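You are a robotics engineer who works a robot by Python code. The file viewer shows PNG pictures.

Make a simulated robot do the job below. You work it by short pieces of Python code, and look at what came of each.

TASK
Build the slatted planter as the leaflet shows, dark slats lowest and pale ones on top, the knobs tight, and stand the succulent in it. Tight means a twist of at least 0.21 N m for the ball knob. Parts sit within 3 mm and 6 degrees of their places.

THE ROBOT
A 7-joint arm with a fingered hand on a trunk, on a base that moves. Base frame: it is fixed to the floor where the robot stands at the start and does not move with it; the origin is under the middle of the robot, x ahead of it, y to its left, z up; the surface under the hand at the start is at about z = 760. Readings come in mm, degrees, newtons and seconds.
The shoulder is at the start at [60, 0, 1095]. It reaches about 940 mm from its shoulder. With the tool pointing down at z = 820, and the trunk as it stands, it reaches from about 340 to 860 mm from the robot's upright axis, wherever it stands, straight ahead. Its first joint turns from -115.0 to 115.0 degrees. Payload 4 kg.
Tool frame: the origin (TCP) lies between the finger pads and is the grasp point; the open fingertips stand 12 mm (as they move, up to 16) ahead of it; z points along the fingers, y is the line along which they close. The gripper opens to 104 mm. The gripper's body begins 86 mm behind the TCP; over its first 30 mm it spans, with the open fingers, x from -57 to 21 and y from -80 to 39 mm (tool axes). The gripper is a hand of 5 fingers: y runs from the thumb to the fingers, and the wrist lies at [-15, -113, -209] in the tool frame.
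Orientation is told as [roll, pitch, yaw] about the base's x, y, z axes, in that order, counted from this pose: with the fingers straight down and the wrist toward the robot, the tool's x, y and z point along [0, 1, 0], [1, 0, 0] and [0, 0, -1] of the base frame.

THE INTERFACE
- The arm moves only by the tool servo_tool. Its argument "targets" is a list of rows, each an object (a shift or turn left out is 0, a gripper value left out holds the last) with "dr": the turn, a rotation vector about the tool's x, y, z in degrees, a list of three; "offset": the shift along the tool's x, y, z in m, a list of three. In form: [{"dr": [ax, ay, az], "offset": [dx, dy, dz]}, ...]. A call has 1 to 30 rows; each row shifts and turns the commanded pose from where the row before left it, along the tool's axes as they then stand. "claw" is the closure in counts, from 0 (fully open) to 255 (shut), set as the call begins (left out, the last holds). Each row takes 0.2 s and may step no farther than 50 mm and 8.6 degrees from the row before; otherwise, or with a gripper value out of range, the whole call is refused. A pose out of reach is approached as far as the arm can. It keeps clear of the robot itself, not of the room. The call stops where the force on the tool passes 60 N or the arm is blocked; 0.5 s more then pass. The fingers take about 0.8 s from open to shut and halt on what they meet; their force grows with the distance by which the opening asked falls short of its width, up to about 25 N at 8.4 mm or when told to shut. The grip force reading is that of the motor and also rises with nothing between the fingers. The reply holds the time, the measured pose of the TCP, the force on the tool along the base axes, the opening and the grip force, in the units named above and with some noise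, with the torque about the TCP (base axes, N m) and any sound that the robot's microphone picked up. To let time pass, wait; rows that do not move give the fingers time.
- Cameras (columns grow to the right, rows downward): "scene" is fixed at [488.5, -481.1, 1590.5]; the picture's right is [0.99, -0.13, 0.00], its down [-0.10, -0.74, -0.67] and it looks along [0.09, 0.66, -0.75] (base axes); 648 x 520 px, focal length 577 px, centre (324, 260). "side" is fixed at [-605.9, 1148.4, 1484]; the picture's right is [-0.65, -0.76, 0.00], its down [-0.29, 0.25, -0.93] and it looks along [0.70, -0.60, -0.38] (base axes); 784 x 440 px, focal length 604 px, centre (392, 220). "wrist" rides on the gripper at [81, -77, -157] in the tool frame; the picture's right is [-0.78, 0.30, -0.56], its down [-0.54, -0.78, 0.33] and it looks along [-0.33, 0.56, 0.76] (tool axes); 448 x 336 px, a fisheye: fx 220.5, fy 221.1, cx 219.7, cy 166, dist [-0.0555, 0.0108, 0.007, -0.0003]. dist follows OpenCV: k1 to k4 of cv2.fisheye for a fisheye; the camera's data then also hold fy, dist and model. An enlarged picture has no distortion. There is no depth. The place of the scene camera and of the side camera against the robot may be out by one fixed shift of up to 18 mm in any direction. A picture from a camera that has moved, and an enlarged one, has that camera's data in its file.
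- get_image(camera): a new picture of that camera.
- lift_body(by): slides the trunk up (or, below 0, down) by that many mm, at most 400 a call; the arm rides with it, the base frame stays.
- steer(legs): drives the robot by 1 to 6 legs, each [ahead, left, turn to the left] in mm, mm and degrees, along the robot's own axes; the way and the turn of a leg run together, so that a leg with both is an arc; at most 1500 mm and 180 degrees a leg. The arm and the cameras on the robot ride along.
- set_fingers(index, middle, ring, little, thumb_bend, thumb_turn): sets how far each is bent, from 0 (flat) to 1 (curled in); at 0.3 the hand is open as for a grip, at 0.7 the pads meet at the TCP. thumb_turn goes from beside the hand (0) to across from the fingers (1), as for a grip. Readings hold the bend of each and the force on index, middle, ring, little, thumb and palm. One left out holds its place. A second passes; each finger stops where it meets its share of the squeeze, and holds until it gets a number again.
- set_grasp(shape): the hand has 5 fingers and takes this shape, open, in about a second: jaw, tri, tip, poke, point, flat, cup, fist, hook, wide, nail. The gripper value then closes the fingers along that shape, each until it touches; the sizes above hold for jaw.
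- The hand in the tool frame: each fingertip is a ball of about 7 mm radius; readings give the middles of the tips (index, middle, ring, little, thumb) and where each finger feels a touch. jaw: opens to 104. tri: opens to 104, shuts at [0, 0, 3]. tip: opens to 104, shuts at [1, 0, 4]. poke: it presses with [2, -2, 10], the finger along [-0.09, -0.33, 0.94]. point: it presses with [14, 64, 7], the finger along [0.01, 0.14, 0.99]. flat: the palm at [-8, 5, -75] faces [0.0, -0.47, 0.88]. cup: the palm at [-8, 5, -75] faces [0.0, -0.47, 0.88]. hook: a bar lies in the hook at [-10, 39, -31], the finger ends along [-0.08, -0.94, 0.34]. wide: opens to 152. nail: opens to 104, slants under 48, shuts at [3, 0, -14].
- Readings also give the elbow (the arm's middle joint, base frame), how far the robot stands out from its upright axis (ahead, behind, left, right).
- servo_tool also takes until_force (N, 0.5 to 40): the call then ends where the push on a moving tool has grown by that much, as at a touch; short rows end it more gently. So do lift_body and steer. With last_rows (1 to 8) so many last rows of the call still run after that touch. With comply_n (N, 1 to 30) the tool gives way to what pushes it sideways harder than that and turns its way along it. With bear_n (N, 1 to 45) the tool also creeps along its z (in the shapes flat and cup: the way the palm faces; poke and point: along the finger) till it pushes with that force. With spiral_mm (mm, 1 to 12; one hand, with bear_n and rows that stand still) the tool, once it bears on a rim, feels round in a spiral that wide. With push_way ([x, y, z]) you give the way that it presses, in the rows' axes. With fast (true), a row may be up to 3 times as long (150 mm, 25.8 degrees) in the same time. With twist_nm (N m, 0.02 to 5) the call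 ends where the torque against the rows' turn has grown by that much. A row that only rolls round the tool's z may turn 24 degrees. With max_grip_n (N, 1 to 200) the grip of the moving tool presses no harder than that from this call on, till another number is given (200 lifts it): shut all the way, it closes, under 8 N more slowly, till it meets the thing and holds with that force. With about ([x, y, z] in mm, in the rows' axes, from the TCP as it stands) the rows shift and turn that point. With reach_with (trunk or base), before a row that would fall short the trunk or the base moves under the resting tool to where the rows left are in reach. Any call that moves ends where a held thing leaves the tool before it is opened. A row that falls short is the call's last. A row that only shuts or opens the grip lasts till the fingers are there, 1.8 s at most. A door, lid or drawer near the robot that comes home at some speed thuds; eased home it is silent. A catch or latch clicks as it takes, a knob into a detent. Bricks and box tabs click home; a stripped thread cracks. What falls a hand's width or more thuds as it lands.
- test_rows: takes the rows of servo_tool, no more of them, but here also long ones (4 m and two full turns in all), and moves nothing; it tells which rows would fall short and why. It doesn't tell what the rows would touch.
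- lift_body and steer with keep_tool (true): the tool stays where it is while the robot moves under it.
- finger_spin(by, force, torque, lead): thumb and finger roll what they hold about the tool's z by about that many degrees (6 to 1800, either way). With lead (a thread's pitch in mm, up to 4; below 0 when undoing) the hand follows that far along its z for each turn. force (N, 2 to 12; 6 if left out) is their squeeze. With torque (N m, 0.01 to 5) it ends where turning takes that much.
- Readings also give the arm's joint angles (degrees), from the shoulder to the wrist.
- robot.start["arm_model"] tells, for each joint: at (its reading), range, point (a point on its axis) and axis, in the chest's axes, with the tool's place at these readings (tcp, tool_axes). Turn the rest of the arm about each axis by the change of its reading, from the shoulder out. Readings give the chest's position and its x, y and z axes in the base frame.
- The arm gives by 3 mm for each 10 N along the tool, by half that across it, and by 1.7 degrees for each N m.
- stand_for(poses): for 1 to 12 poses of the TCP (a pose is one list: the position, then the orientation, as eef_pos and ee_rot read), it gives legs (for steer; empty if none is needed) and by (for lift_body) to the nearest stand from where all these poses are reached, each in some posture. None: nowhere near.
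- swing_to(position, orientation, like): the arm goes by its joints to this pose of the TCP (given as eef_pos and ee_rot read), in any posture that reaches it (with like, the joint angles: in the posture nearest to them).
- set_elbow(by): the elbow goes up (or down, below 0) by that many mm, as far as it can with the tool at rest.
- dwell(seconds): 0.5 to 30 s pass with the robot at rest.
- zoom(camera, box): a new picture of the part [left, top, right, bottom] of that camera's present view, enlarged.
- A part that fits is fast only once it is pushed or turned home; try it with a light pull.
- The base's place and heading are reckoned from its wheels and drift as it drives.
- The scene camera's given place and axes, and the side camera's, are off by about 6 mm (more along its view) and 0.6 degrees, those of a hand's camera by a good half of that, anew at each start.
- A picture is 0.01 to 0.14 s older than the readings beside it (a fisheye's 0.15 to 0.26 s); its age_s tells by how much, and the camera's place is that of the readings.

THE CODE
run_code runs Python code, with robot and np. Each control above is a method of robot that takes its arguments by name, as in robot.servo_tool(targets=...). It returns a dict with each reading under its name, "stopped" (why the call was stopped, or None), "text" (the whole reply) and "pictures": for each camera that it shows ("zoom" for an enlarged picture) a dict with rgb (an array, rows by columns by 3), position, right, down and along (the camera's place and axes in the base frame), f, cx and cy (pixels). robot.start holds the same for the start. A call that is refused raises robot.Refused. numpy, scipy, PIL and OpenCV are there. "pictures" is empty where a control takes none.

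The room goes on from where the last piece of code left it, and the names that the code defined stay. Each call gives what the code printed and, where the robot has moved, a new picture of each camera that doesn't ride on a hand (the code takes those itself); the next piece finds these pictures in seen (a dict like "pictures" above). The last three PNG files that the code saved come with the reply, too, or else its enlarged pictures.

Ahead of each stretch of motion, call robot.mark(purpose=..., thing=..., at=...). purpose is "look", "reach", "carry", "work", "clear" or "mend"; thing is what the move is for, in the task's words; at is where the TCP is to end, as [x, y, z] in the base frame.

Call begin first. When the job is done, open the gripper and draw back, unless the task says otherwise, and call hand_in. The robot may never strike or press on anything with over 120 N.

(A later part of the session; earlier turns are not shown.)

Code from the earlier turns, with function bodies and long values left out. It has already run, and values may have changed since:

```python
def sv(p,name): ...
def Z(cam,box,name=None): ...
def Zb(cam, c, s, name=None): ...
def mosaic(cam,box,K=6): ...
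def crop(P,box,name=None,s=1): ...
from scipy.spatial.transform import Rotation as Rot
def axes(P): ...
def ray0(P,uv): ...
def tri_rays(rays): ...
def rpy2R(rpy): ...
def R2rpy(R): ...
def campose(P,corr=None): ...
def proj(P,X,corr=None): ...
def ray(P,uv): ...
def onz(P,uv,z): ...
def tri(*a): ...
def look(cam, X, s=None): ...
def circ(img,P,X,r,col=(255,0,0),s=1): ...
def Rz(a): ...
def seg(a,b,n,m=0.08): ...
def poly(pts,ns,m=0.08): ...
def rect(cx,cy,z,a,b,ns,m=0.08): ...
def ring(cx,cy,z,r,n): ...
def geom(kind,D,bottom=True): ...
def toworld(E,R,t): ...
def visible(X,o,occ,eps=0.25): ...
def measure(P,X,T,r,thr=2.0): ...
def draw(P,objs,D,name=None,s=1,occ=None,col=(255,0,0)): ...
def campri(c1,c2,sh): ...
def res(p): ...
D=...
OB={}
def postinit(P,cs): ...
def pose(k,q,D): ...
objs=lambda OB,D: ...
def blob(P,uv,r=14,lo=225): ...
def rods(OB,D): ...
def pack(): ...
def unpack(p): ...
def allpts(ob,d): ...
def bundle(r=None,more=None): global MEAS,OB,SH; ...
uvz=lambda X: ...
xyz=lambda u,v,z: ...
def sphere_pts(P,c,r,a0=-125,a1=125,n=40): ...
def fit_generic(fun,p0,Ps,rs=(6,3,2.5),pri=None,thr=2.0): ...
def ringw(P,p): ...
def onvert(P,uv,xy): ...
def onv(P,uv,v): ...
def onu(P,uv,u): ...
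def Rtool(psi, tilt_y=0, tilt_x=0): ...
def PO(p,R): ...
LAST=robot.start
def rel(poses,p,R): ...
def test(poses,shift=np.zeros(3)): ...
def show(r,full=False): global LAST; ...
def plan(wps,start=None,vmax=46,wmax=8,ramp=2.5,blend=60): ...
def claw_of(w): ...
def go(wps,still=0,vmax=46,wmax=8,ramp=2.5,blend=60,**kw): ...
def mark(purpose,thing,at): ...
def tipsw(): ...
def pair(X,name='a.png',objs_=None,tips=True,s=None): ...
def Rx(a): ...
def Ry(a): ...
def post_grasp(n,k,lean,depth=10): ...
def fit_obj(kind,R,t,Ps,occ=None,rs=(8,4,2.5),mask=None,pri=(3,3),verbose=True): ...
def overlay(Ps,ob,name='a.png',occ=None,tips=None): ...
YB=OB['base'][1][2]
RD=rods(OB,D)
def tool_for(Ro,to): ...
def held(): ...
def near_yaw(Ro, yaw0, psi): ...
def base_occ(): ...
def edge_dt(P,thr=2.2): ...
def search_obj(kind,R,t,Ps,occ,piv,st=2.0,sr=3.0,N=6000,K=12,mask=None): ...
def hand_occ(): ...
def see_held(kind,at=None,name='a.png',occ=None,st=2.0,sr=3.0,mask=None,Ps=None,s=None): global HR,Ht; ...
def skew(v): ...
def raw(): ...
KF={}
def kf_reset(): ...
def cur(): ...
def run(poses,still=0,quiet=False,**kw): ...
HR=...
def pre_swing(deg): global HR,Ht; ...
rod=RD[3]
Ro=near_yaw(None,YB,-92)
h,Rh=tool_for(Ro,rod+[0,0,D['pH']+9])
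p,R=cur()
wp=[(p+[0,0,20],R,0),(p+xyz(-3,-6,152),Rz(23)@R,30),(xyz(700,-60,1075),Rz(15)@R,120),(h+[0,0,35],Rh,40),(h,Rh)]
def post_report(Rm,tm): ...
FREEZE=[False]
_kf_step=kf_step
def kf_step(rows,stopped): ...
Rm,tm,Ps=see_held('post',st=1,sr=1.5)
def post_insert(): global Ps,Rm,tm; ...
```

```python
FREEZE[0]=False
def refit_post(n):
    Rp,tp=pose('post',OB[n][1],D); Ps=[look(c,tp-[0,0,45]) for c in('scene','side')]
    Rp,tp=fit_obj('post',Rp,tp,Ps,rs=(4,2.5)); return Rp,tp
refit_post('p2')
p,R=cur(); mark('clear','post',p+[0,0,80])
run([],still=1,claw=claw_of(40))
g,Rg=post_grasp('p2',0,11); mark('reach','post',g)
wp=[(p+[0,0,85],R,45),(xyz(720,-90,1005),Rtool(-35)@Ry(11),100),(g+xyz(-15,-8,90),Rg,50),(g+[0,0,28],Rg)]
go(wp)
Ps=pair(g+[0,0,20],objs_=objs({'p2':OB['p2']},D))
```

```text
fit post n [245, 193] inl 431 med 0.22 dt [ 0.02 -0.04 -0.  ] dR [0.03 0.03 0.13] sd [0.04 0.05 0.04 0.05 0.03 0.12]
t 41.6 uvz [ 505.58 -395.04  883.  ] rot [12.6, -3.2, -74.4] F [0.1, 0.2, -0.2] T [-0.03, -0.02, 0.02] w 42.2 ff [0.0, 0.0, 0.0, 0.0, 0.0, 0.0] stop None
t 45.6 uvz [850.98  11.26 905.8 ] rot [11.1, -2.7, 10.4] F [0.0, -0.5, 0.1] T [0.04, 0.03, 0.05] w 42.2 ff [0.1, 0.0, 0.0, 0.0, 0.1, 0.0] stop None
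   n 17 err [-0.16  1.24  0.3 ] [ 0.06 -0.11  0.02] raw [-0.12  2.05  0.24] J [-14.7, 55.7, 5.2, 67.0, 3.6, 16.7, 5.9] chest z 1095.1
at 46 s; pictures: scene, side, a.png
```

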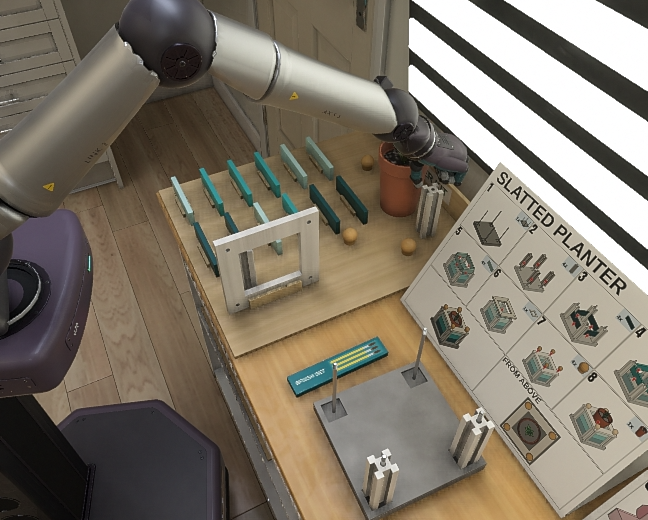

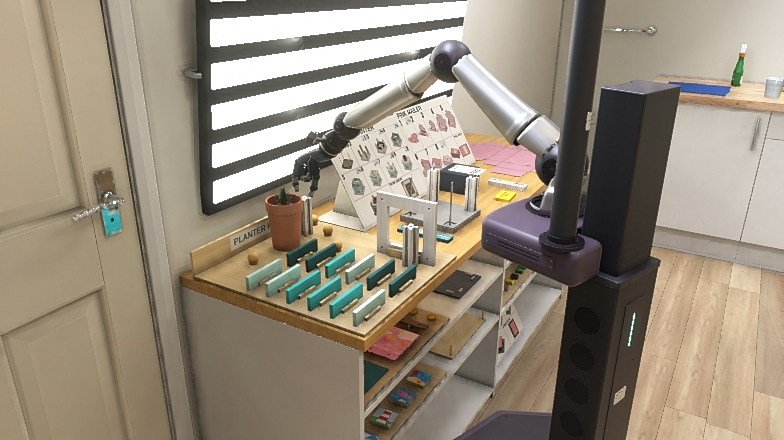

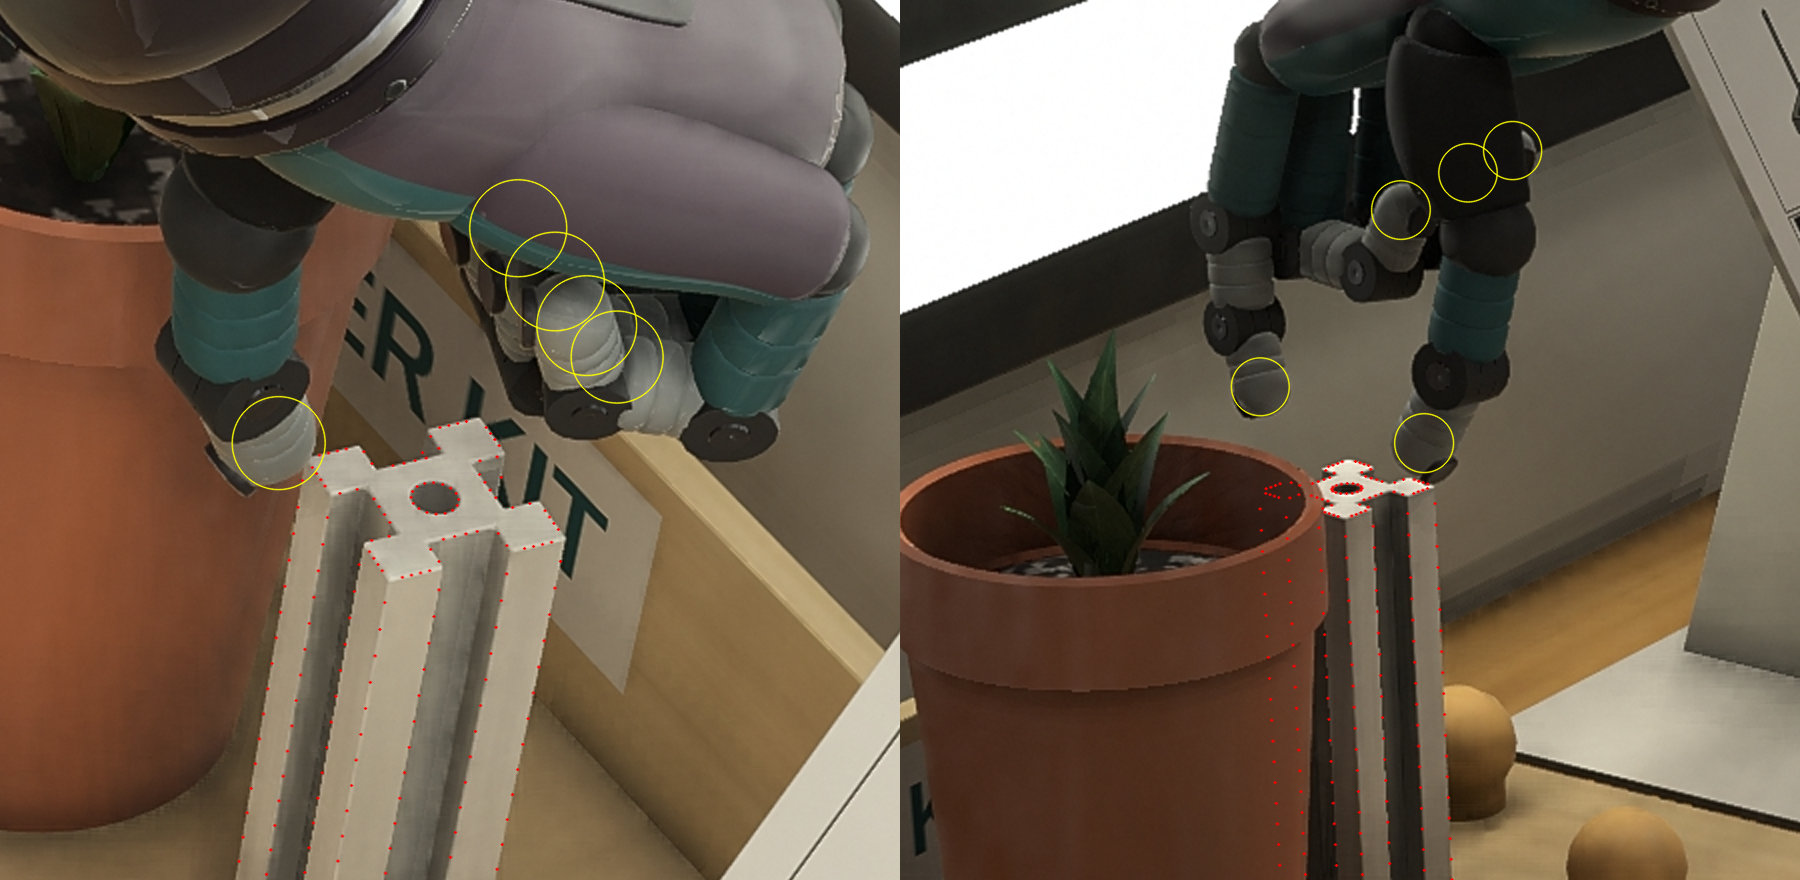

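```python
go([(g+[1.2,-1.0,0],Rg)],vmax=16)
run([],still=1,claw=255,max_grip_n=11)
print(LAST['fingertips'])
if 14<LAST['width']<21:
    Rp,tp=pose('post',OB['p2'][1],D); p,R=cur(); HR,Ht=R.T@Rp,R.T@(tp+[1.2,-1,0]-p); pre_swing(3)
    rod=RD[1]; Ro=near_yaw(None,YB,-2); h,Rh=tool_for(Ro,rod+[0,0,D['pH']+8])
    mark('carry','post',tool_for(Ro,np.r_[rod[:2],892])[0])
    go([(p+xyz(0,-3,70),R,35),(xyz(740,-40,1050),R,90),(h+[0,0,32],Rh,40),(h,Rh)],still=1)
    Rm,tm,Ps=see_held('post'); post_report(Rm,tm)
```

```text
t 47.0 uvz [850.95   7.15 877.1 ] rot [11.0, -2.4, 10.3] F [-0.1, 0.3, -0.7] T [-0.02, -0.01, 0.0] w 42.2 ff [0.0, 0.0, 0.1, 0.0, 0.0, 0.0] stop None
   n 5 err [ 0.02 -0.33 -0.2 ] [-0.01  0.02 -0.03] raw [-0.02 -0.85 -0.46] J [-14.2, 58.7, 5.6, 66.4, 3.5, 14.4, 5.2] chest z 1095.1
t 49.6 uvz [850.79   7.31 877.1 ] rot [11.0, -2.4, 10.3] F [0.8, -1.2, 0.7] T [-0.01, -0.01, 0.02] w 16.6 ff [11.2, 0.0, 0.0, 0.0, 15.2, 0.0] stop None
[[1.5, 11.0, 3.0], [-7.7, -3.0, -57.6], [-25.0, -5.8, -63.8], [-36.4, -7.1, -70.2], [-0.4, -15.7, 3.3]]
t 53.4 uvz [ 652.92 -264.33 1031.5 ] rot [8.1, -2.3, 15.8] F [0.0, 0.3, -0.2] T [0.01, 0.01, 0.02] w 16.6 ff [11.2, 0.0, 0.1, 0.0, 15.4, 0.0] stop None
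   n 13 err [ 0.82 -0.55  0.46] [ 0.01  0.06 -0.03] raw [ 1.88 -1.34  1.04] J [38.3, 33.6, 29.6, 87.2, 18.7, 33.7, -43.7] chest z 1093.3
fit post n [119, 210] inl 312 med 0.16 dt [-0.13  0.07  0.02] dR [-0.07 -0.05  0.27] sd [0.06 0.1  0.05 0.07 0.04 0.11]
cost 0.18 moved in hand: t [-0.03 -2.13  0.09] r [-0.34 -0.48 -1.41]
bottom - rod [-0.02 -1.84  8.29] rot [-0.36 -0.6   1.3 ] up in tool [ 0.15  0.03 -0.99] tips [[ 13.25   0.2   -8.35]
 [-14.29  -0.57  -9.01]]
at 53 s; pictures: scene, side, a.png
```

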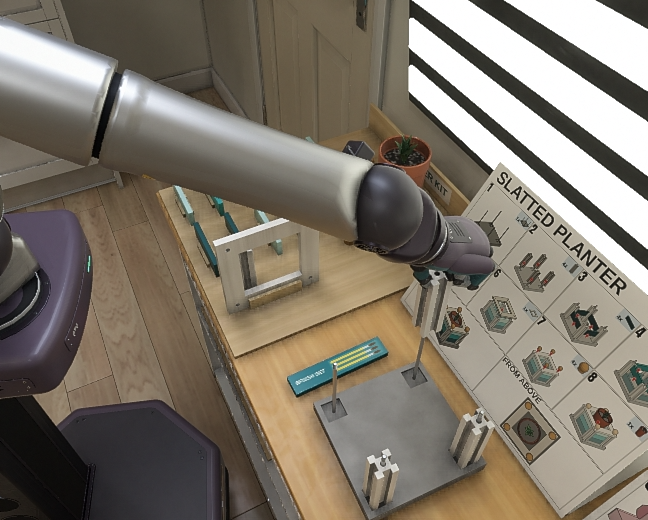

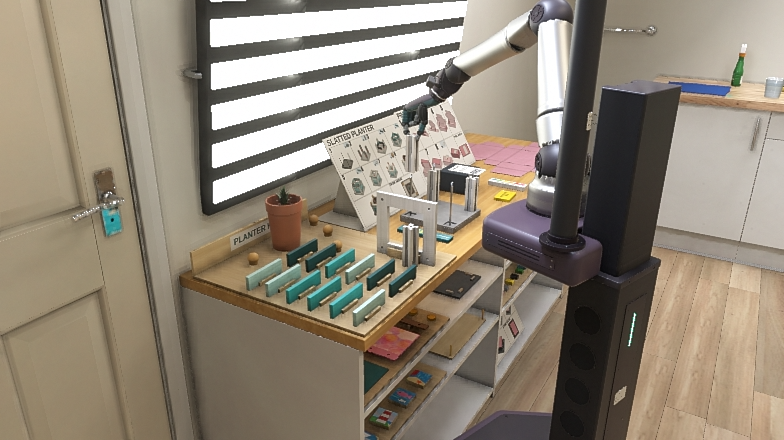

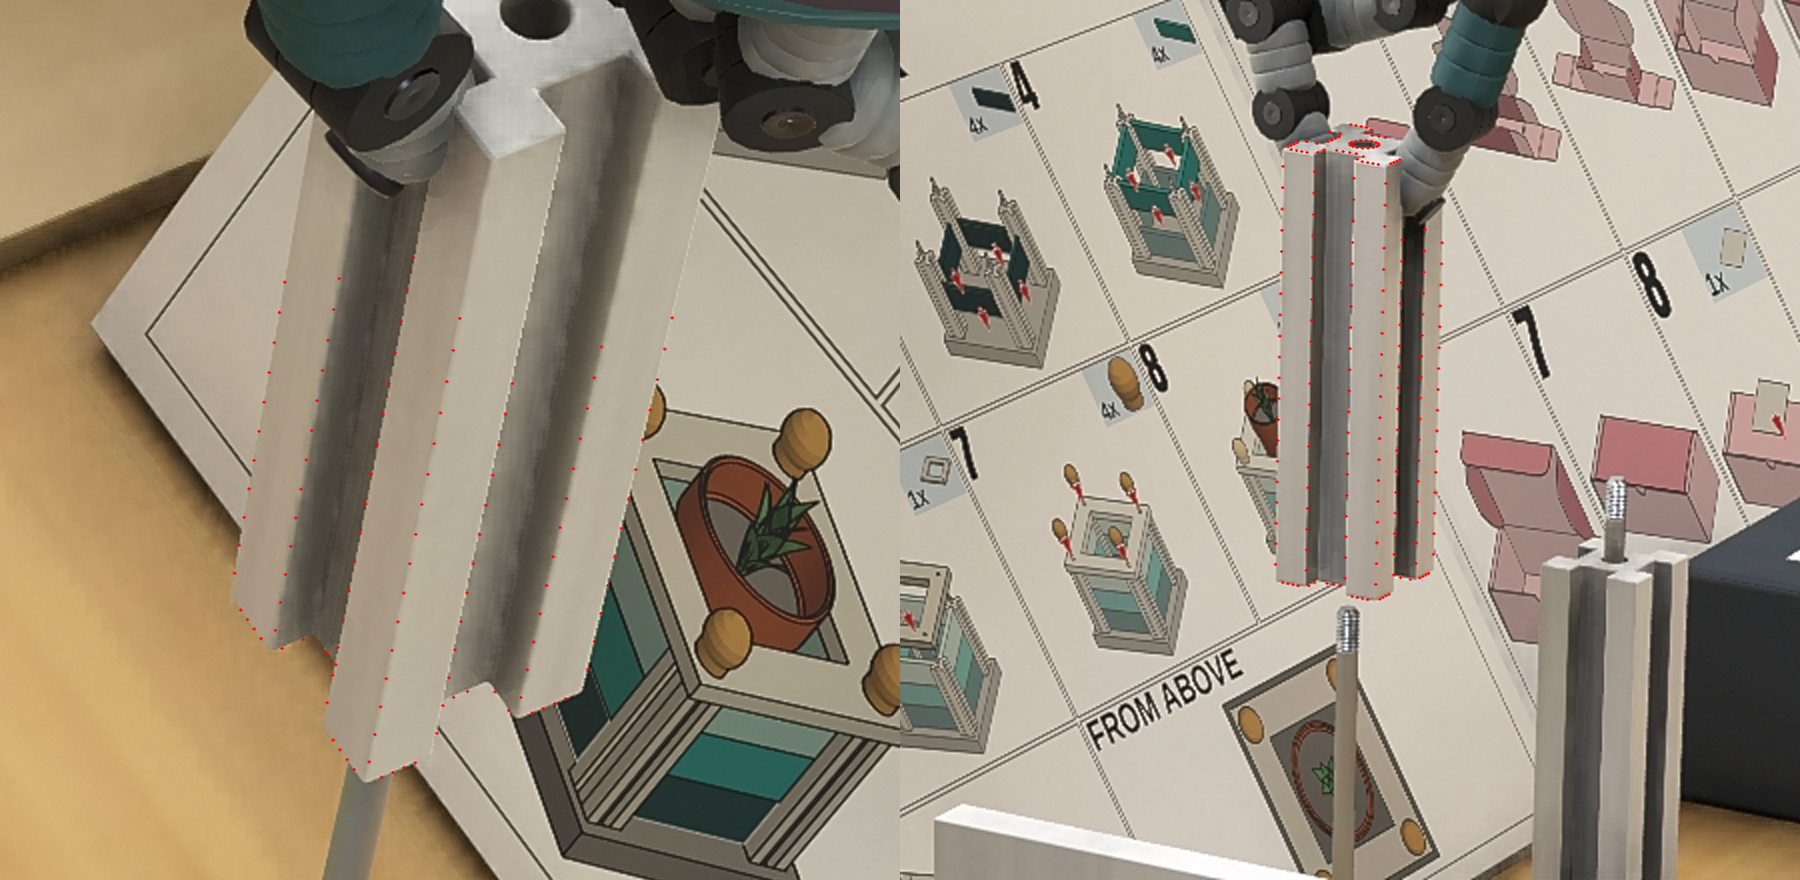

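```python
FREEZE[0]=True
go([tool_for(Ro,rod+[0,0,D['pH']+3.5])],vmax=8,wmax=2)
Rm,tm,Ps=see_held('post',st=1,sr=1.5); post_report(Rm,tm)
if np.linalg.norm((tm-Rm[:,2]*D['pH']-rod)[:2])<2.2: print(post_insert())
```

```text
t 54.4 uvz [ 654.32 -262.69 1024.5 ] rot [8.8, -1.8, 14.8] F [-0.3, -0.5, -0.5] T [0.0, -0.01, 0.02] w 16.6 ff [11.3, 0.1, 0.1, 0.0, 15.3, 0.1] stop None
   n 3 err [0. 0. 0.] [ 0. -0.  0.] raw [ 0.73  0.08 -1.6 ] J [37.6, 34.2, 29.1, 87.2, 18.8, 33.2, -42.5] chest z 1093.3
fit post n [118, 208] inl 305 med 0.21 dt [-0.01  0.07 -0.04] dR [-0.09  0.04  0.14] sd [0.06 0.1  0.05 0.07 0.04 0.11]
cost 0.17 moved in hand: t [0.17 0.5  0.89] r [-0.12  0.16 -0.38]
bottom - rod [0.7  0.79 2.66] rot [ 0.19 -0.13  0.36] up in tool [ 0.15  0.03 -0.99] tips [[ 12.68  -0.18  -7.55]
 [-14.86  -0.77  -8.12]]
t 56.2 uvz [ 652.16 -263.75 1010.6 ] rot [8.8, -1.8, 14.8] F [0.2, -0.5, -0.8] T [0.01, 0.0, 0.0] w 16.6 ff [11.3, 0.1, 0.0, 0.1, 15.3, 0.0] stop None
   n 6 err [0. 0. 0.] [0. 0. 0.] raw [-0.28 -0.83 -0.14] J [37.8, 35.5, 29.3, 87.9, 18.8, 31.4, -43.5] chest z 1093.3
fit post n [116, 208] inl 302 med 0.19 dt [-0.17 -0.05 -0.  ] dR [-0.01 -0.1  -0.02] sd [0.06 0.1  0.06 0.07 0.05 0.12]
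cost 0.18 moved in hand: t [ 0.26  0.49 -1.1 ] r [0.14 0.06 0.07]
bottom - rod [  0.09   0.25 -11.56] rot [0.21 0.03 0.32] up in tool [ 0.14  0.03 -0.99] tips [[ 12.25  -0.26  -8.66]
 [-15.29  -0.87  -9.29]]
t 58.2 uvz [ 651.9  -264.19  893.5 ] rot [8.3, -1.8, 14.4] F [-0.3, 0.4, -0.1] T [-0.02, -0.02, -0.01] w 16.6 ff [11.4, 0.0, 0.0, 0.0, 15.5, 0.1] stop None
   n 8 err [0. 0. 0.] [-0. -0.  0.] raw [-0.22 -1.47 -0.31] J [39.3, 48.5, 31.6, 91.8, 18.2, 16.6, -51.2] chest z 1093.3
t 59.8 uvz [ 653.95 -261.62  885.1 ] rot [8.1, -1.8, 14.3] F [0.3, 0.1, 0.0] T [0.0, -0.03, 0.0] w 16.6 ff [11.9, 0.0, 0.0, 0.1, 17.4, 0.0] stop stopped in row 6: the force on the tool changed by as much as was asked; the commanded pose now lies on the row's line, as far along as the tool got
   n 6 err [0.39 0.75 5.28] [-0.1   0.01 -0.02] raw [0.88 1.63 5.29] J [39.2, 49.6, 31.7, 91.7, 18.0, 15.7, -51.4] chest z 1093.2
fit post n [63, 102] inl 167 med 0.23 dt [0.03 0.15 0.06] dR [-0.06 -0.02 -0.2 ] sd [0.13 0.16 0.12 0.13 0.09 0.2 ]
cost 0.39 moved in hand: t [ 0.14 -0.39 -0.84] r [ 0.04 -0.01 -0.26]
bottom [ -0.02   0.45 779.12] rot [-0.11  0.    0.25]
True
at 60 s; pictures: scene, side, a.png
```

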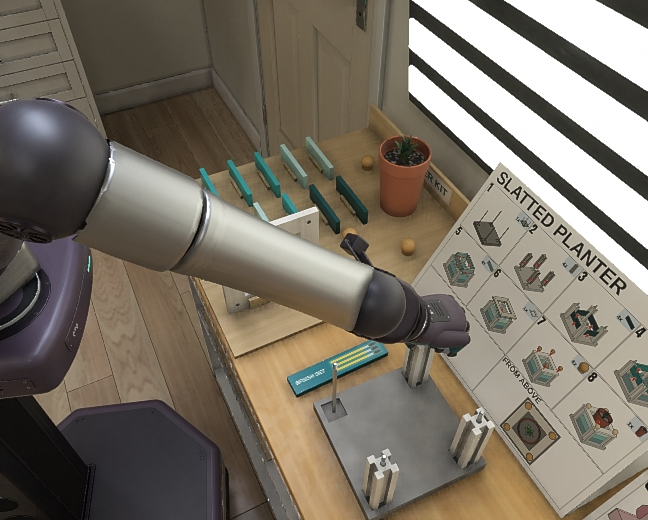

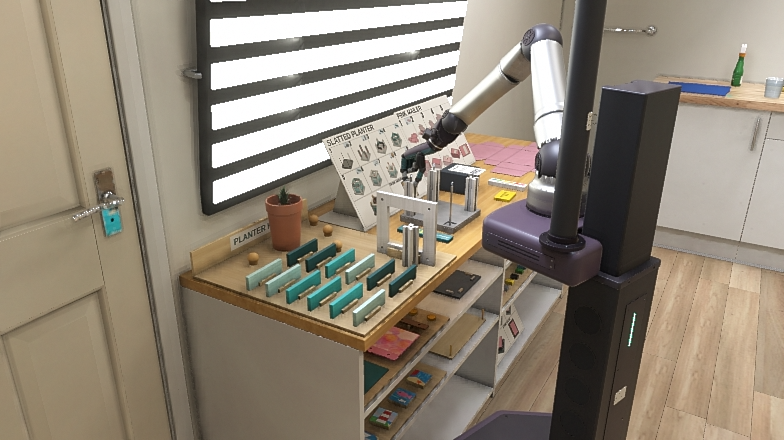

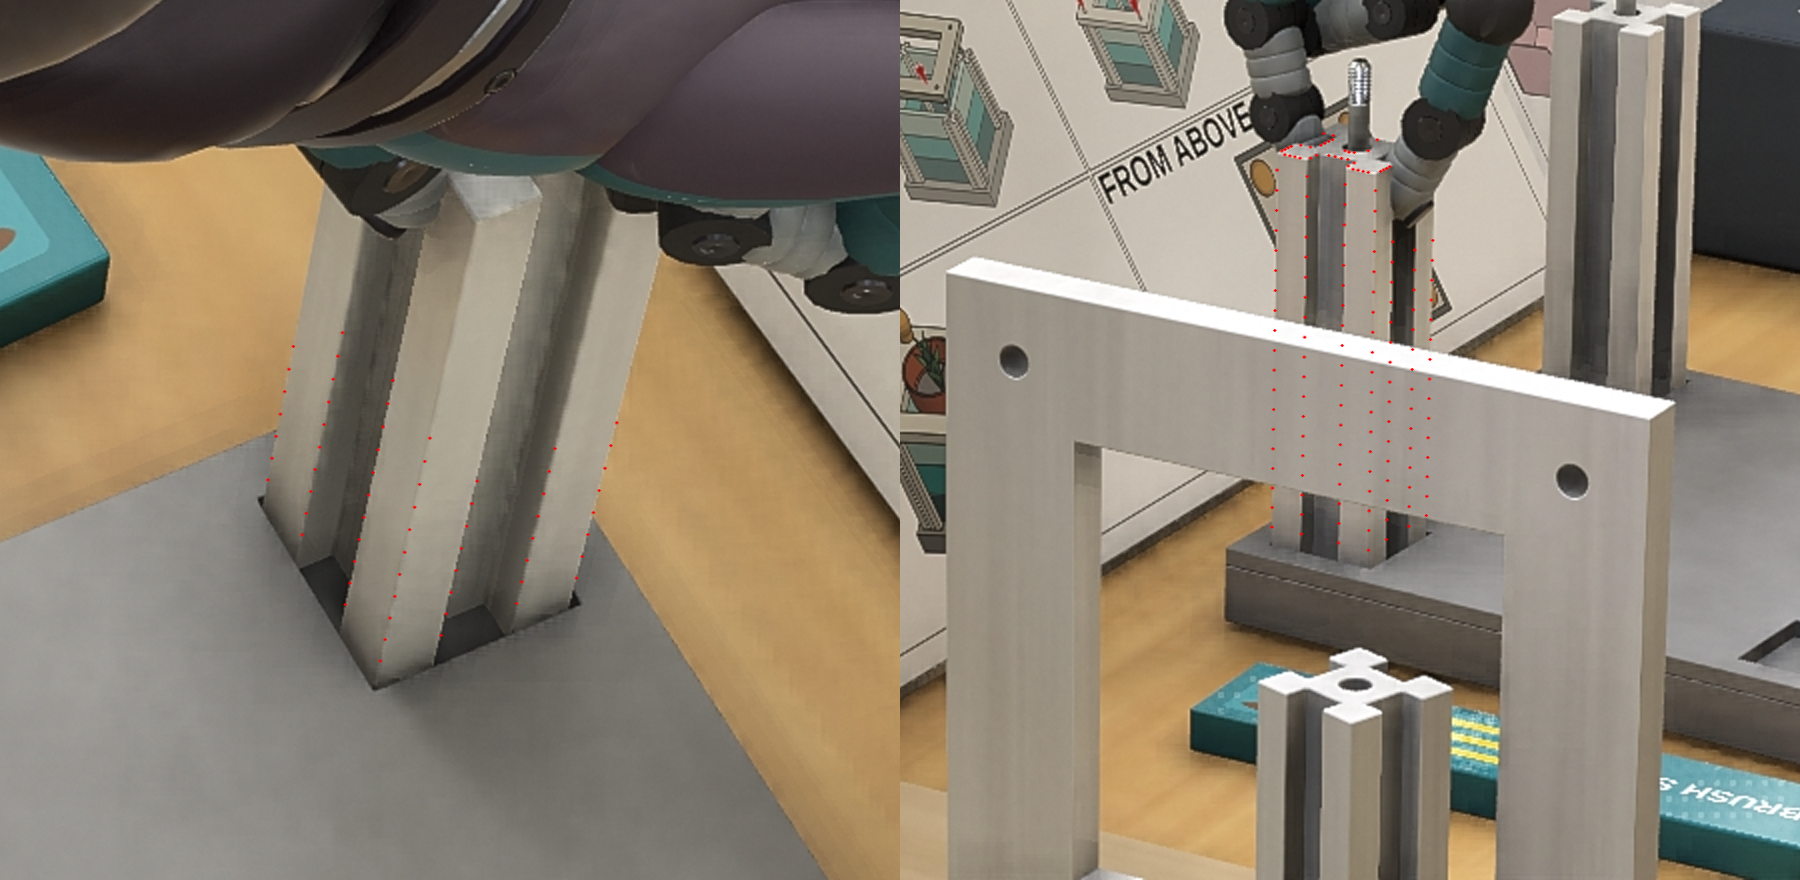

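```python
FREEZE[0]=False
refit_post('p0')
p,R=cur(); g,Rg=post_grasp('p0',2,14)
wp=[(p+[0,0,80],R,40),(xyz(590,-110,1020),Rtool(70)@Ry(11),100),(g+xyz(0,22,125),Rtool(150)@Ry(14),50),(g+xyz(0,6,60),Rg,20),(g+[0,0,28],Rg)]
pl=plan(wp); print(len(pl)); print(test(pl)); print(test(pl[::3]+[(g,Rg),(g+[0,0,200],Rg),(RD[0]+[0,0,115],Rtool(87.7)@Ry(9)),(RD[0]+[0,0,-31],Rtool(87.7)@Ry(9))]))
for q,Q in pl: print(uvz(q),end=' ')
```

```text
fit post n [3, 234] inl 235 med 0.19 dt [-0.59  0.48  0.35] dR [-0.29 -0.26 -0.73] sd [0.31 0.29 0.17 0.1  0.12 0.21]
26
every row is in reach
fingertips at the last pose, as now bent (base frame): [[439.0, 189.0, 904.0], [455.0, 213.0, 961.0], [456.0, 230.0, 963.0], [456.0, 243.0, 965.0], [466.0, 190.0, 904.0]]
every row is in reach
fingertips at the last pose, as now bent (base frame): [[562.0, -67.0, 882.0], [584.0, -76.0, 942.0], [601.0, -72.0, 945.0], [614.0, -69.0, 948.0], [571.0, -93.0, 883.0]]
[ 653.2  -262.3   894.19] [ 653.2  -262.3   921.29] [ 649.25 -252.78  959.34] [ 644.99 -242.51  969.74] [ 639.18 -228.53  977.25] [ 632.49 -212.4   983.08] [ 625.8  -196.26  988.9 ] [ 619.07 -180.11  994.66] [ 611.99 -163.82  999.77] [ 604.47 -147.34 1004.06] [ 596.52 -130.7  1007.55] [ 588.14 -113.87 1010.22] [ 579.72  -97.63 1012.01] [ 571.12  -81.63 1013.04] [ 562.14  -65.48 1013.36] [ 552.78  -49.17 1012.98] [ 543.04  -32.71 1011.89] [ 532.99  -16.12 1010.22] [ 522.92    0.48 1008.49] [ 512.85   17.06 1006.74] [ 503.94   31.36 1003.74] [497.01  41.81 998.59] [488.57  51.27 979.11] [487.98  42.88 940.28] [487.98  37.64 914.21] [487.98  36.01 905.49]
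at 60 s; pictures: scene, side, 203_zoom.png, 204_zoom.png
```

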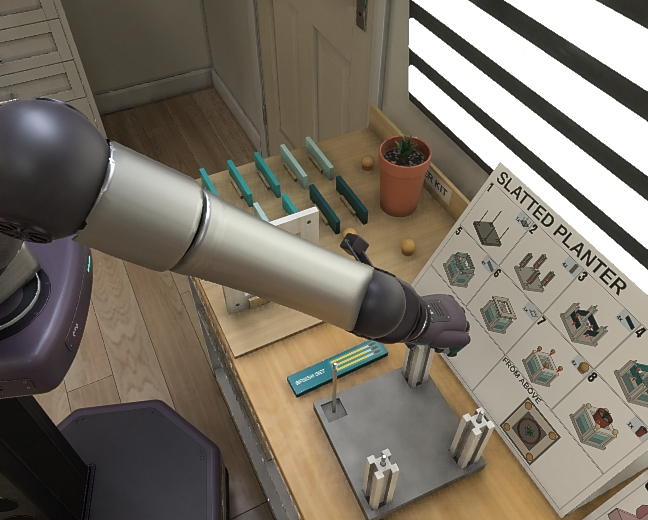

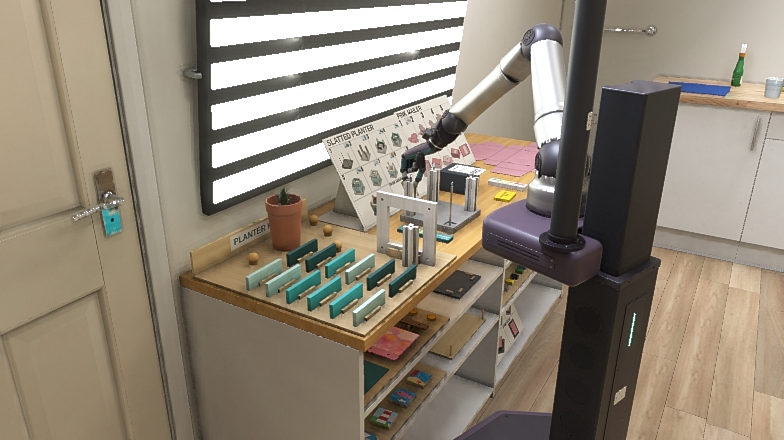

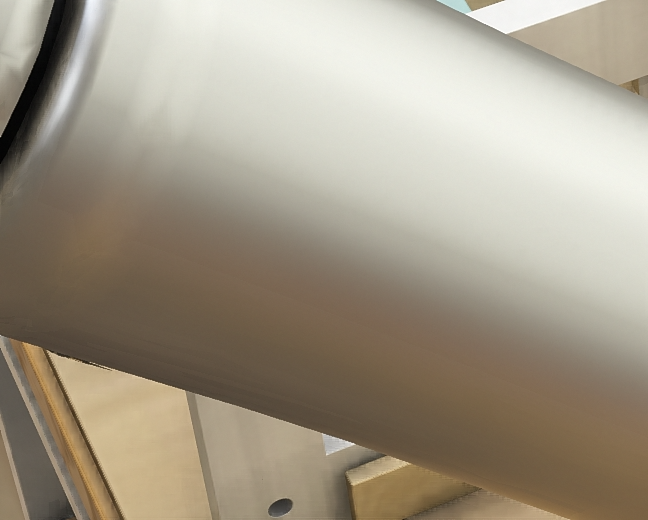

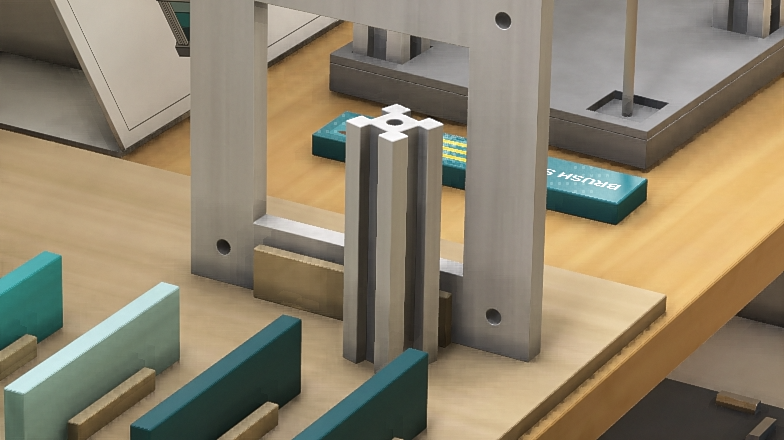

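```python
mark('clear','post',p+[0,0,80])
run([],still=1,claw=claw_of(40))
mark('reach','post',g)
go(wp)
Ps=pair(g+[0,0,20],objs_=objs({'p0':OB['p0']},D))
```

```text
t 61.2 uvz [ 653.85 -261.58  885.  ] rot [8.1, -1.8, 14.3] F [0.5, 0.0, 0.2] T [0.02, 0.02, -0.01] w 43.0 ff [0.0, 0.1, 0.0, 0.1, 0.0, 0.0] stop None
t 67.5 uvz [488.11  35.08 908.6 ] rot [13.8, -2.6, -179.5] F [0.1, 0.6, -0.7] T [-0.02, -0.02, 0.02] w 43.0 ff [0.0, 0.0, 0.0, 0.1, 0.1, 0.0] stop None
   n 26 err [ 0.31 -0.46  2.26] [ 0.13  0.11 -0.1 ] raw [ 0.42 -0.84  3.11] J [9.0, 59.1, 55.8, 90.5, -26.3, 92.6, -120.8] chest z 1093.6
at 67 s; pictures: scene, side, a.png
```

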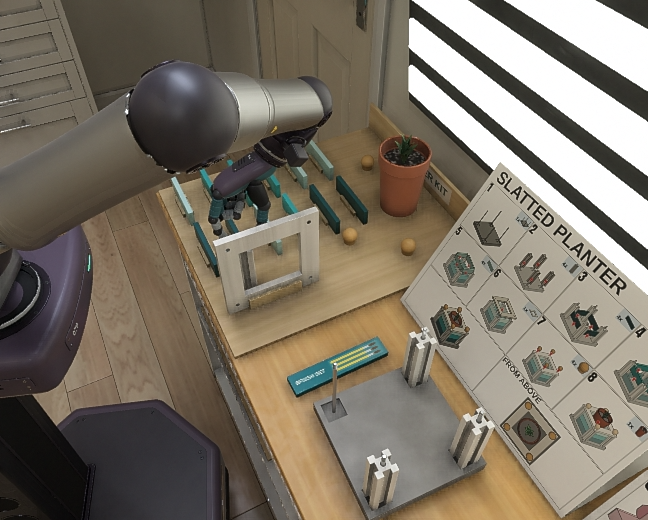

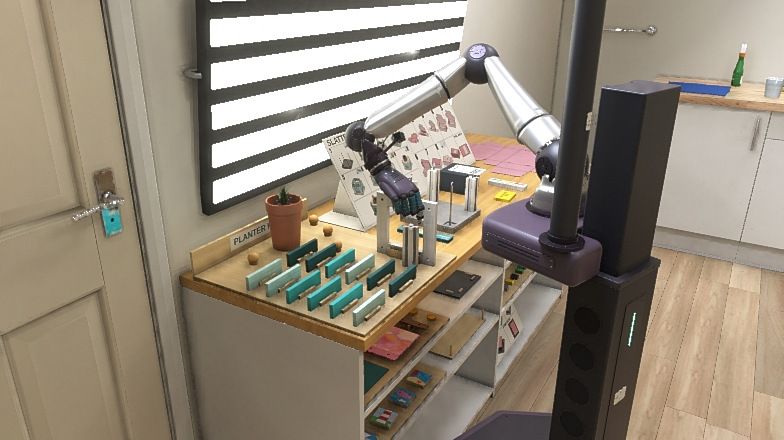

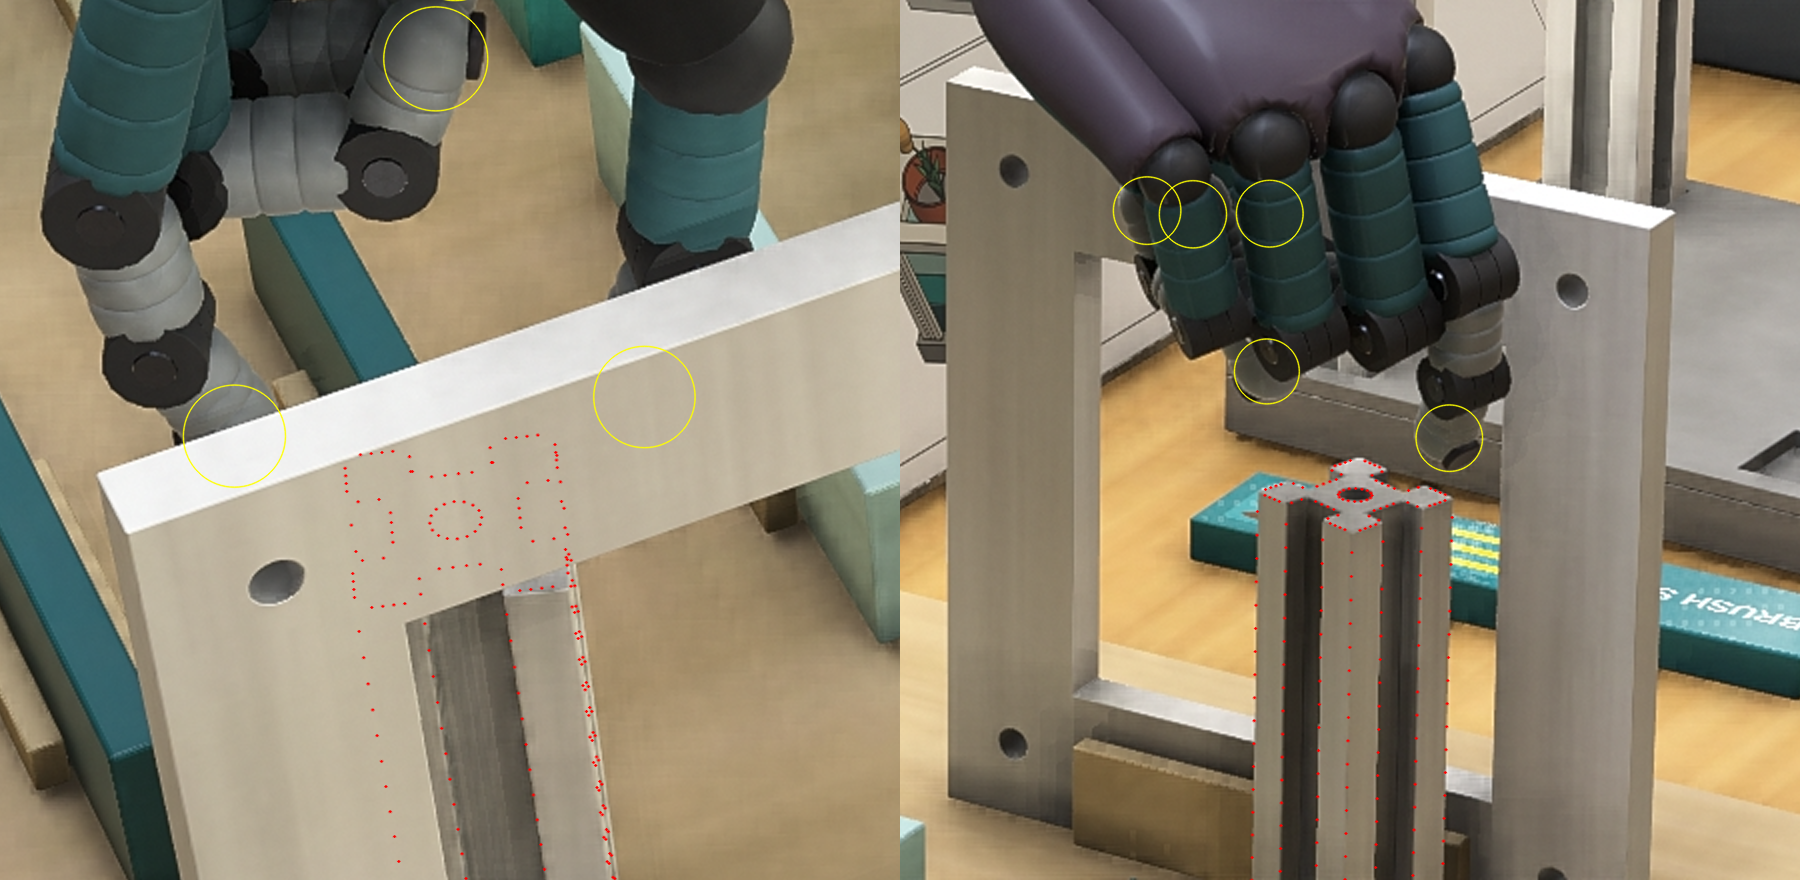

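```python
g,Rg=post_grasp('p0',2,10)
go([(g+[0.5,0,0],Rg)],vmax=16)
if np.linalg.norm(LAST['wrist_force'])<3:
    run([],still=1,claw=255,max_grip_n=11); print(LAST['fingertips'])
if 14<LAST['width']<21:
    Rp,tp=pose('post',OB['p0'][1],D); p,R=cur(); HR,Ht=R.T@Rp,R.T@(tp-p); pre_swing(2)
    rod=RD[0]; Ro=near_yaw(None,YB,88); h,Rh=tool_for(Ro,rod+[0,0,D['pH']+8])
    mark('carry','post',tool_for(Ro,np.r_[rod[:2],892])[0])
    go([(p+xyz(0,10,40),R,20),(p+xyz(0,14,212),Rz(-12)@R,30),(xyz(500,-100,1090),Rz(-45)@R,80),(h+[0,0,32],Rh,40),(h,Rh)],still=1)
    Rm,tm,Ps=see_held('post'); post_report(Rm,tm)
```

```text
t 68.8 uvz [487.17  35.72 878.3 ] rot [10.1, -2.3, -179.0] F [0.1, -0.2, 0.1] T [-0.03, 0.0, -0.02] w 43.0 ff [0.0, 0.1, 0.1, 0.0, 0.0, 0.0] stop None
   n 5 err [-0.46 -0.14  0.27] [-0.03 -0.05  0.05] raw [-1.18 -0.26  0.72] J [10.4, 61.8, 55.1, 92.1, -28.3, 87.6, -123.5] chest z 1093.6
t 71.0 uvz [487.11  35.84 878.2 ] rot [10.1, -2.3, -179.0] F [-0.1, 0.2, 1.0] T [-0.03, -0.03, -0.03] w 20.2 ff [10.0, 0.0, 0.0, 0.0, 13.9, 0.0] stop None
[[1.5, 15.2, 2.7], [-8.9, -3.6, -55.6], [-24.1, -7.0, -61.5], [-36.8, -7.8, -67.3], [-0.2, -14.0, 1.8]]
t 75.5 uvz [ 512.85 -255.5  1030.5 ] rot [8.0, -2.7, 106.1] F [0.3, 1.0, -0.6] T [0.0, -0.03, -0.01] w 20.1 ff [10.6, 0.0, 0.0, 0.1, 14.4, 0.0] stop None
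   n 16 err [ 0.02 -0.17 -0.37] [ 0.11  0.02 -0.01] raw [ 0.04 -0.17 -0.44] J [49.9, 50.1, 50.3, 70.7, -2.5, 95.5, -107.9] chest z 1095.0
fit post n [158, 192] inl 339 med 0.24 dt [-0.08  0.16 -0.15] dR [-0.05 -0.06 -0.14] sd [0.03 0.06 0.06 0.04 0.03 0.08]
cost 0.17 moved in hand: t [ 0.75  2.57 -0.95] r [ 1.29  0.29 -1.43]
bottom - rod [-1.1   0.12  8.81] rot [-0.99 -0.07  1.6 ] up in tool [ 0.14  0.06 -0.99] tips [[-13.02   0.11  -8.37]
 [ 15.32   1.04  -9.44]]
at 76 s; pictures: scene, side, a.png
```

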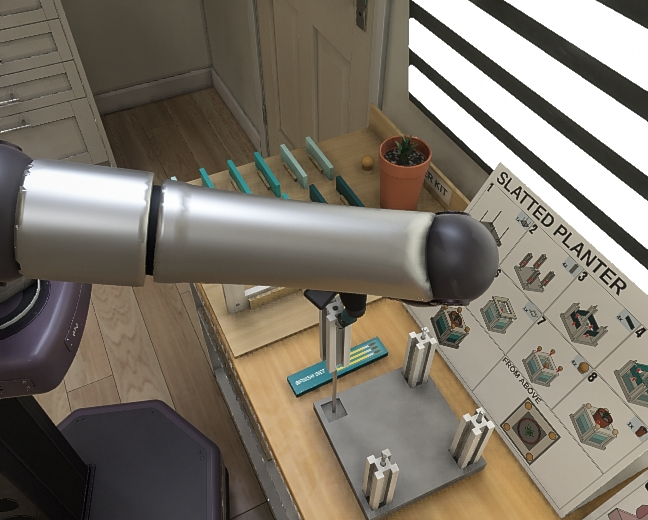

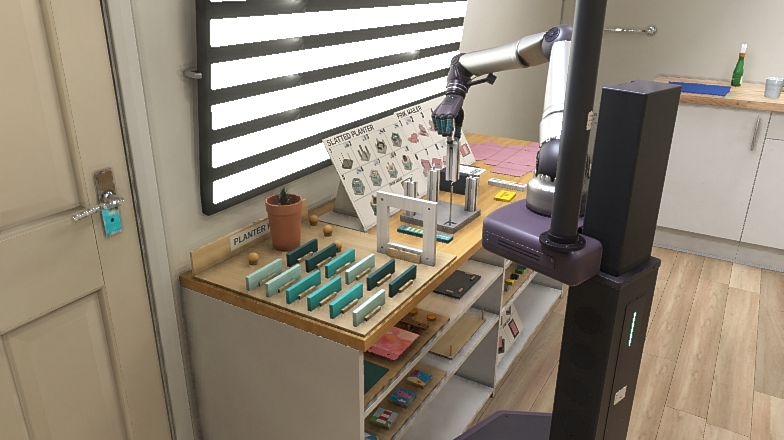

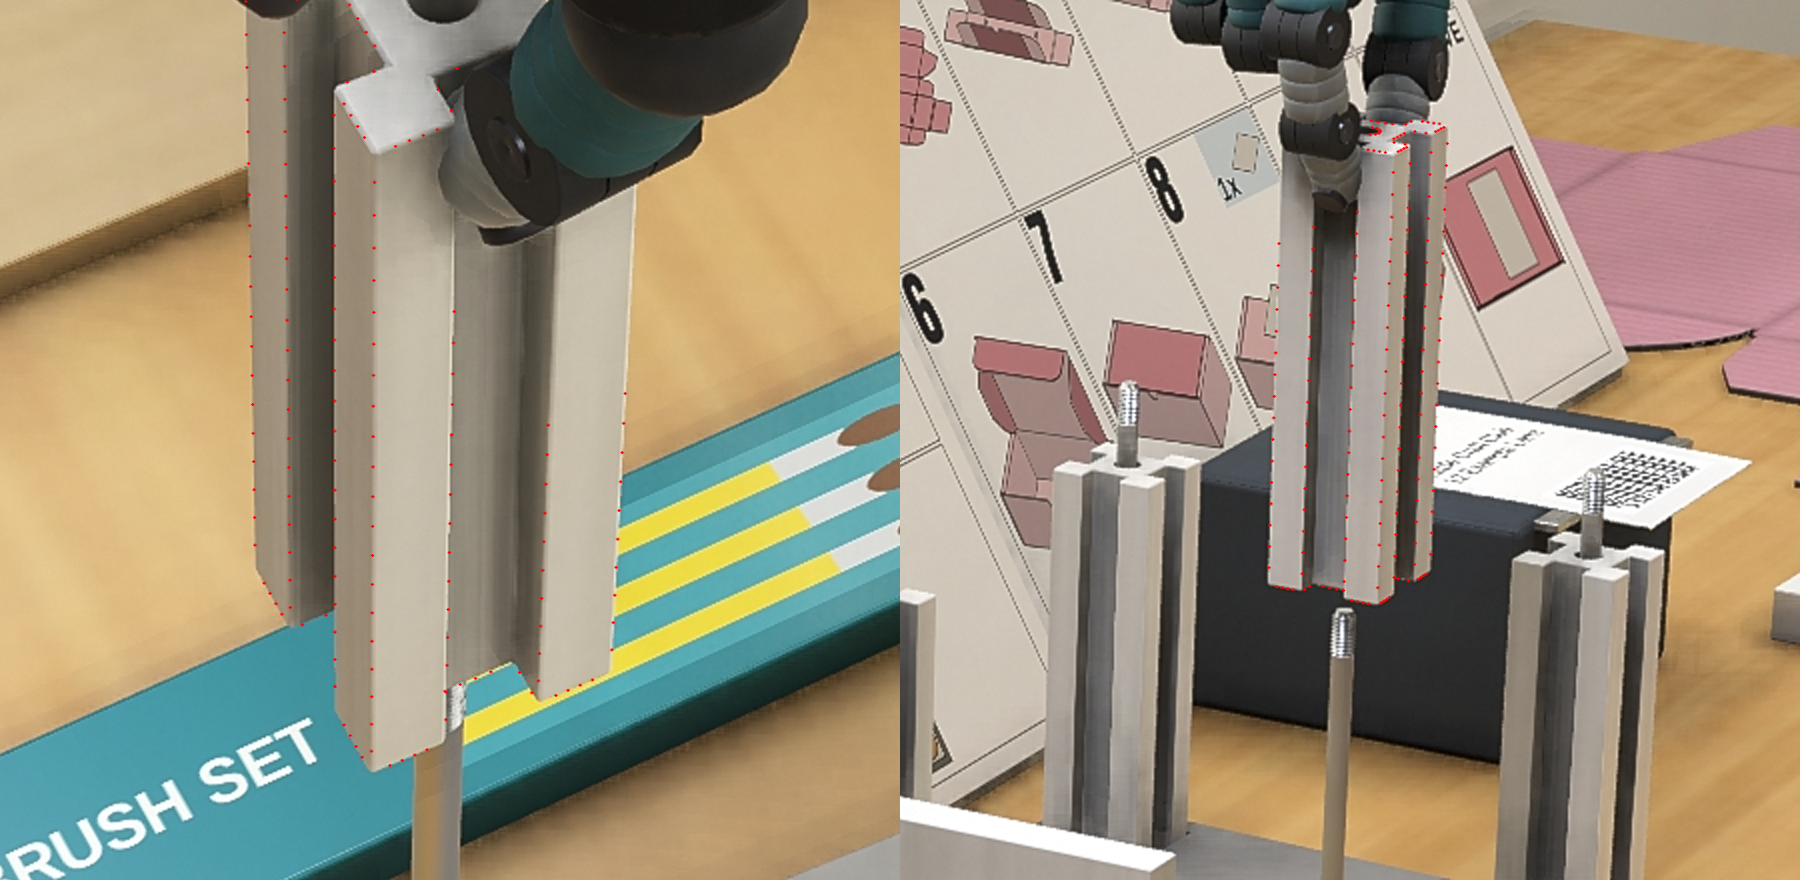

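```python
FREEZE[0]=True
go([tool_for(Ro,rod+[0,0,D['pH']+3.5])],vmax=8,wmax=2)
Rm,tm,Ps=see_held('post',st=1,sr=1.5); post_report(Rm,tm)
if np.linalg.norm((tm-Rm[:,2]*D['pH']-rod)[:2])<2.2: print(post_insert())
```

```text
t 76.7 uvz [ 512.55 -257.94 1025.1 ] rot [7.8, -3.6, 104.6] F [0.3, 0.1, -0.1] T [0.04, 0.01, 0.0] w 20.1 ff [10.4, 0.0, 0.1, 0.0, 14.4, 0.1] stop None
   n 4 err [0. 0. 0.] [-0.  0. -0.] raw [-0.68 -0.39 -0.15] J [50.5, 50.9, 50.1, 70.9, -1.7, 94.5, -107.7] chest z 1095.0
fit post n [152, 191] inl 342 med 0.25 dt [-0.11  0.02  0.06] dR [-0.07 -0.04  0.06] sd [0.04 0.07 0.06 0.04 0.03 0.09]
cost 0.16 moved in hand: t [-0.13  0.81  0.82] r [0.   0.26 0.86]
bottom - rod [-0.75  0.45  2.72] rot [-0.2   0.27 -0.83] up in tool [ 0.13  0.06 -0.99] tips [[-12.17  -0.06  -7.56]
 [ 15.73   0.58  -8.67]]
t 78.5 uvz [ 512.83 -258.35 1008.2 ] rot [7.8, -3.6, 104.6] F [1.3, -0.1, -0.8] T [0.01, 0.02, -0.02] w 20.1 ff [10.6, 0.1, 0.0, 0.0, 14.7, 0.0] stop None
   n 6 err [0. 0. 0.] [0. 0. 0.] raw [-1.03 -0.24 -1.63] J [50.4, 52.2, 49.5, 71.6, -2.4, 92.9, -108.5] chest z 1095.0
fit post n [147, 193] inl 333 med 0.28 dt [ 0.03 -0.01  0.01] dR [ 0.    0.02 -0.1 ] sd [0.04 0.07 0.06 0.05 0.03 0.1 ]
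cost 0.19 moved in hand: t [ 0.41 -0.61  1.06] r [-0.05  0.05  1.11]
bottom - rod [ -0.58  -0.91 -13.73] rot [-0.32  0.37 -1.94] up in tool [ 0.13  0.06 -0.99] tips [[-12.72   0.26  -6.5 ]
 [ 15.86  -0.46  -7.65]]
t 80.5 uvz [ 513.25 -258.38  893.8 ] rot [7.5, -3.5, 106.4] F [-3.0, -2.3, 0.7] T [0.03, 0.04, 0.02] w 20.0 ff [10.6, 0.0, 0.0, 0.1, 15.8, 0.0] stop None
   n 8 err [0. 0. 0.] [-0.  0. -0.] raw [-0.58 -0.54 -1.27] J [48.4, 62.0, 45.2, 74.4, -7.7, 82.3, -113.9] chest z 1095.1
t 82.2 uvz [ 513.6  -257.97  885.3 ] rot [7.4, -3.6, 106.2] F [-0.7, -0.3, 0.8] T [-0.03, 0.01, 0.02] w 20.1 ff [11.6, 0.0, 0.0, 0.1, 16.5, 0.0] stop stopped in row 6: the force on the tool changed by as much as was asked; the commanded pose now lies on the row's line, as far along as the tool got
   n 6 err [-0.22 -0.03  4.22] [-0.05 -0.01 -0.13] raw [-0.38 -0.04  4.23] J [48.3, 62.9, 44.8, 74.4, -8.0, 81.6, -114.3] chest z 1095.0
fit post n [64, 149] inl 212 med 0.24 dt [-0.16  0.17  0.24] dR [-0.09 -0.08  0.24] sd [0.13 0.16 0.13 0.12 0.09 0.2 ]
cost 0.35 moved in hand: t [-0.94  0.04 -2.01] r [-0.05  0.41 -1.17]
bottom [  0.21   0.33 779.09] rot [0.05 0.37 1.05]
True
at 82 s; pictures: scene, side, a.png
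```

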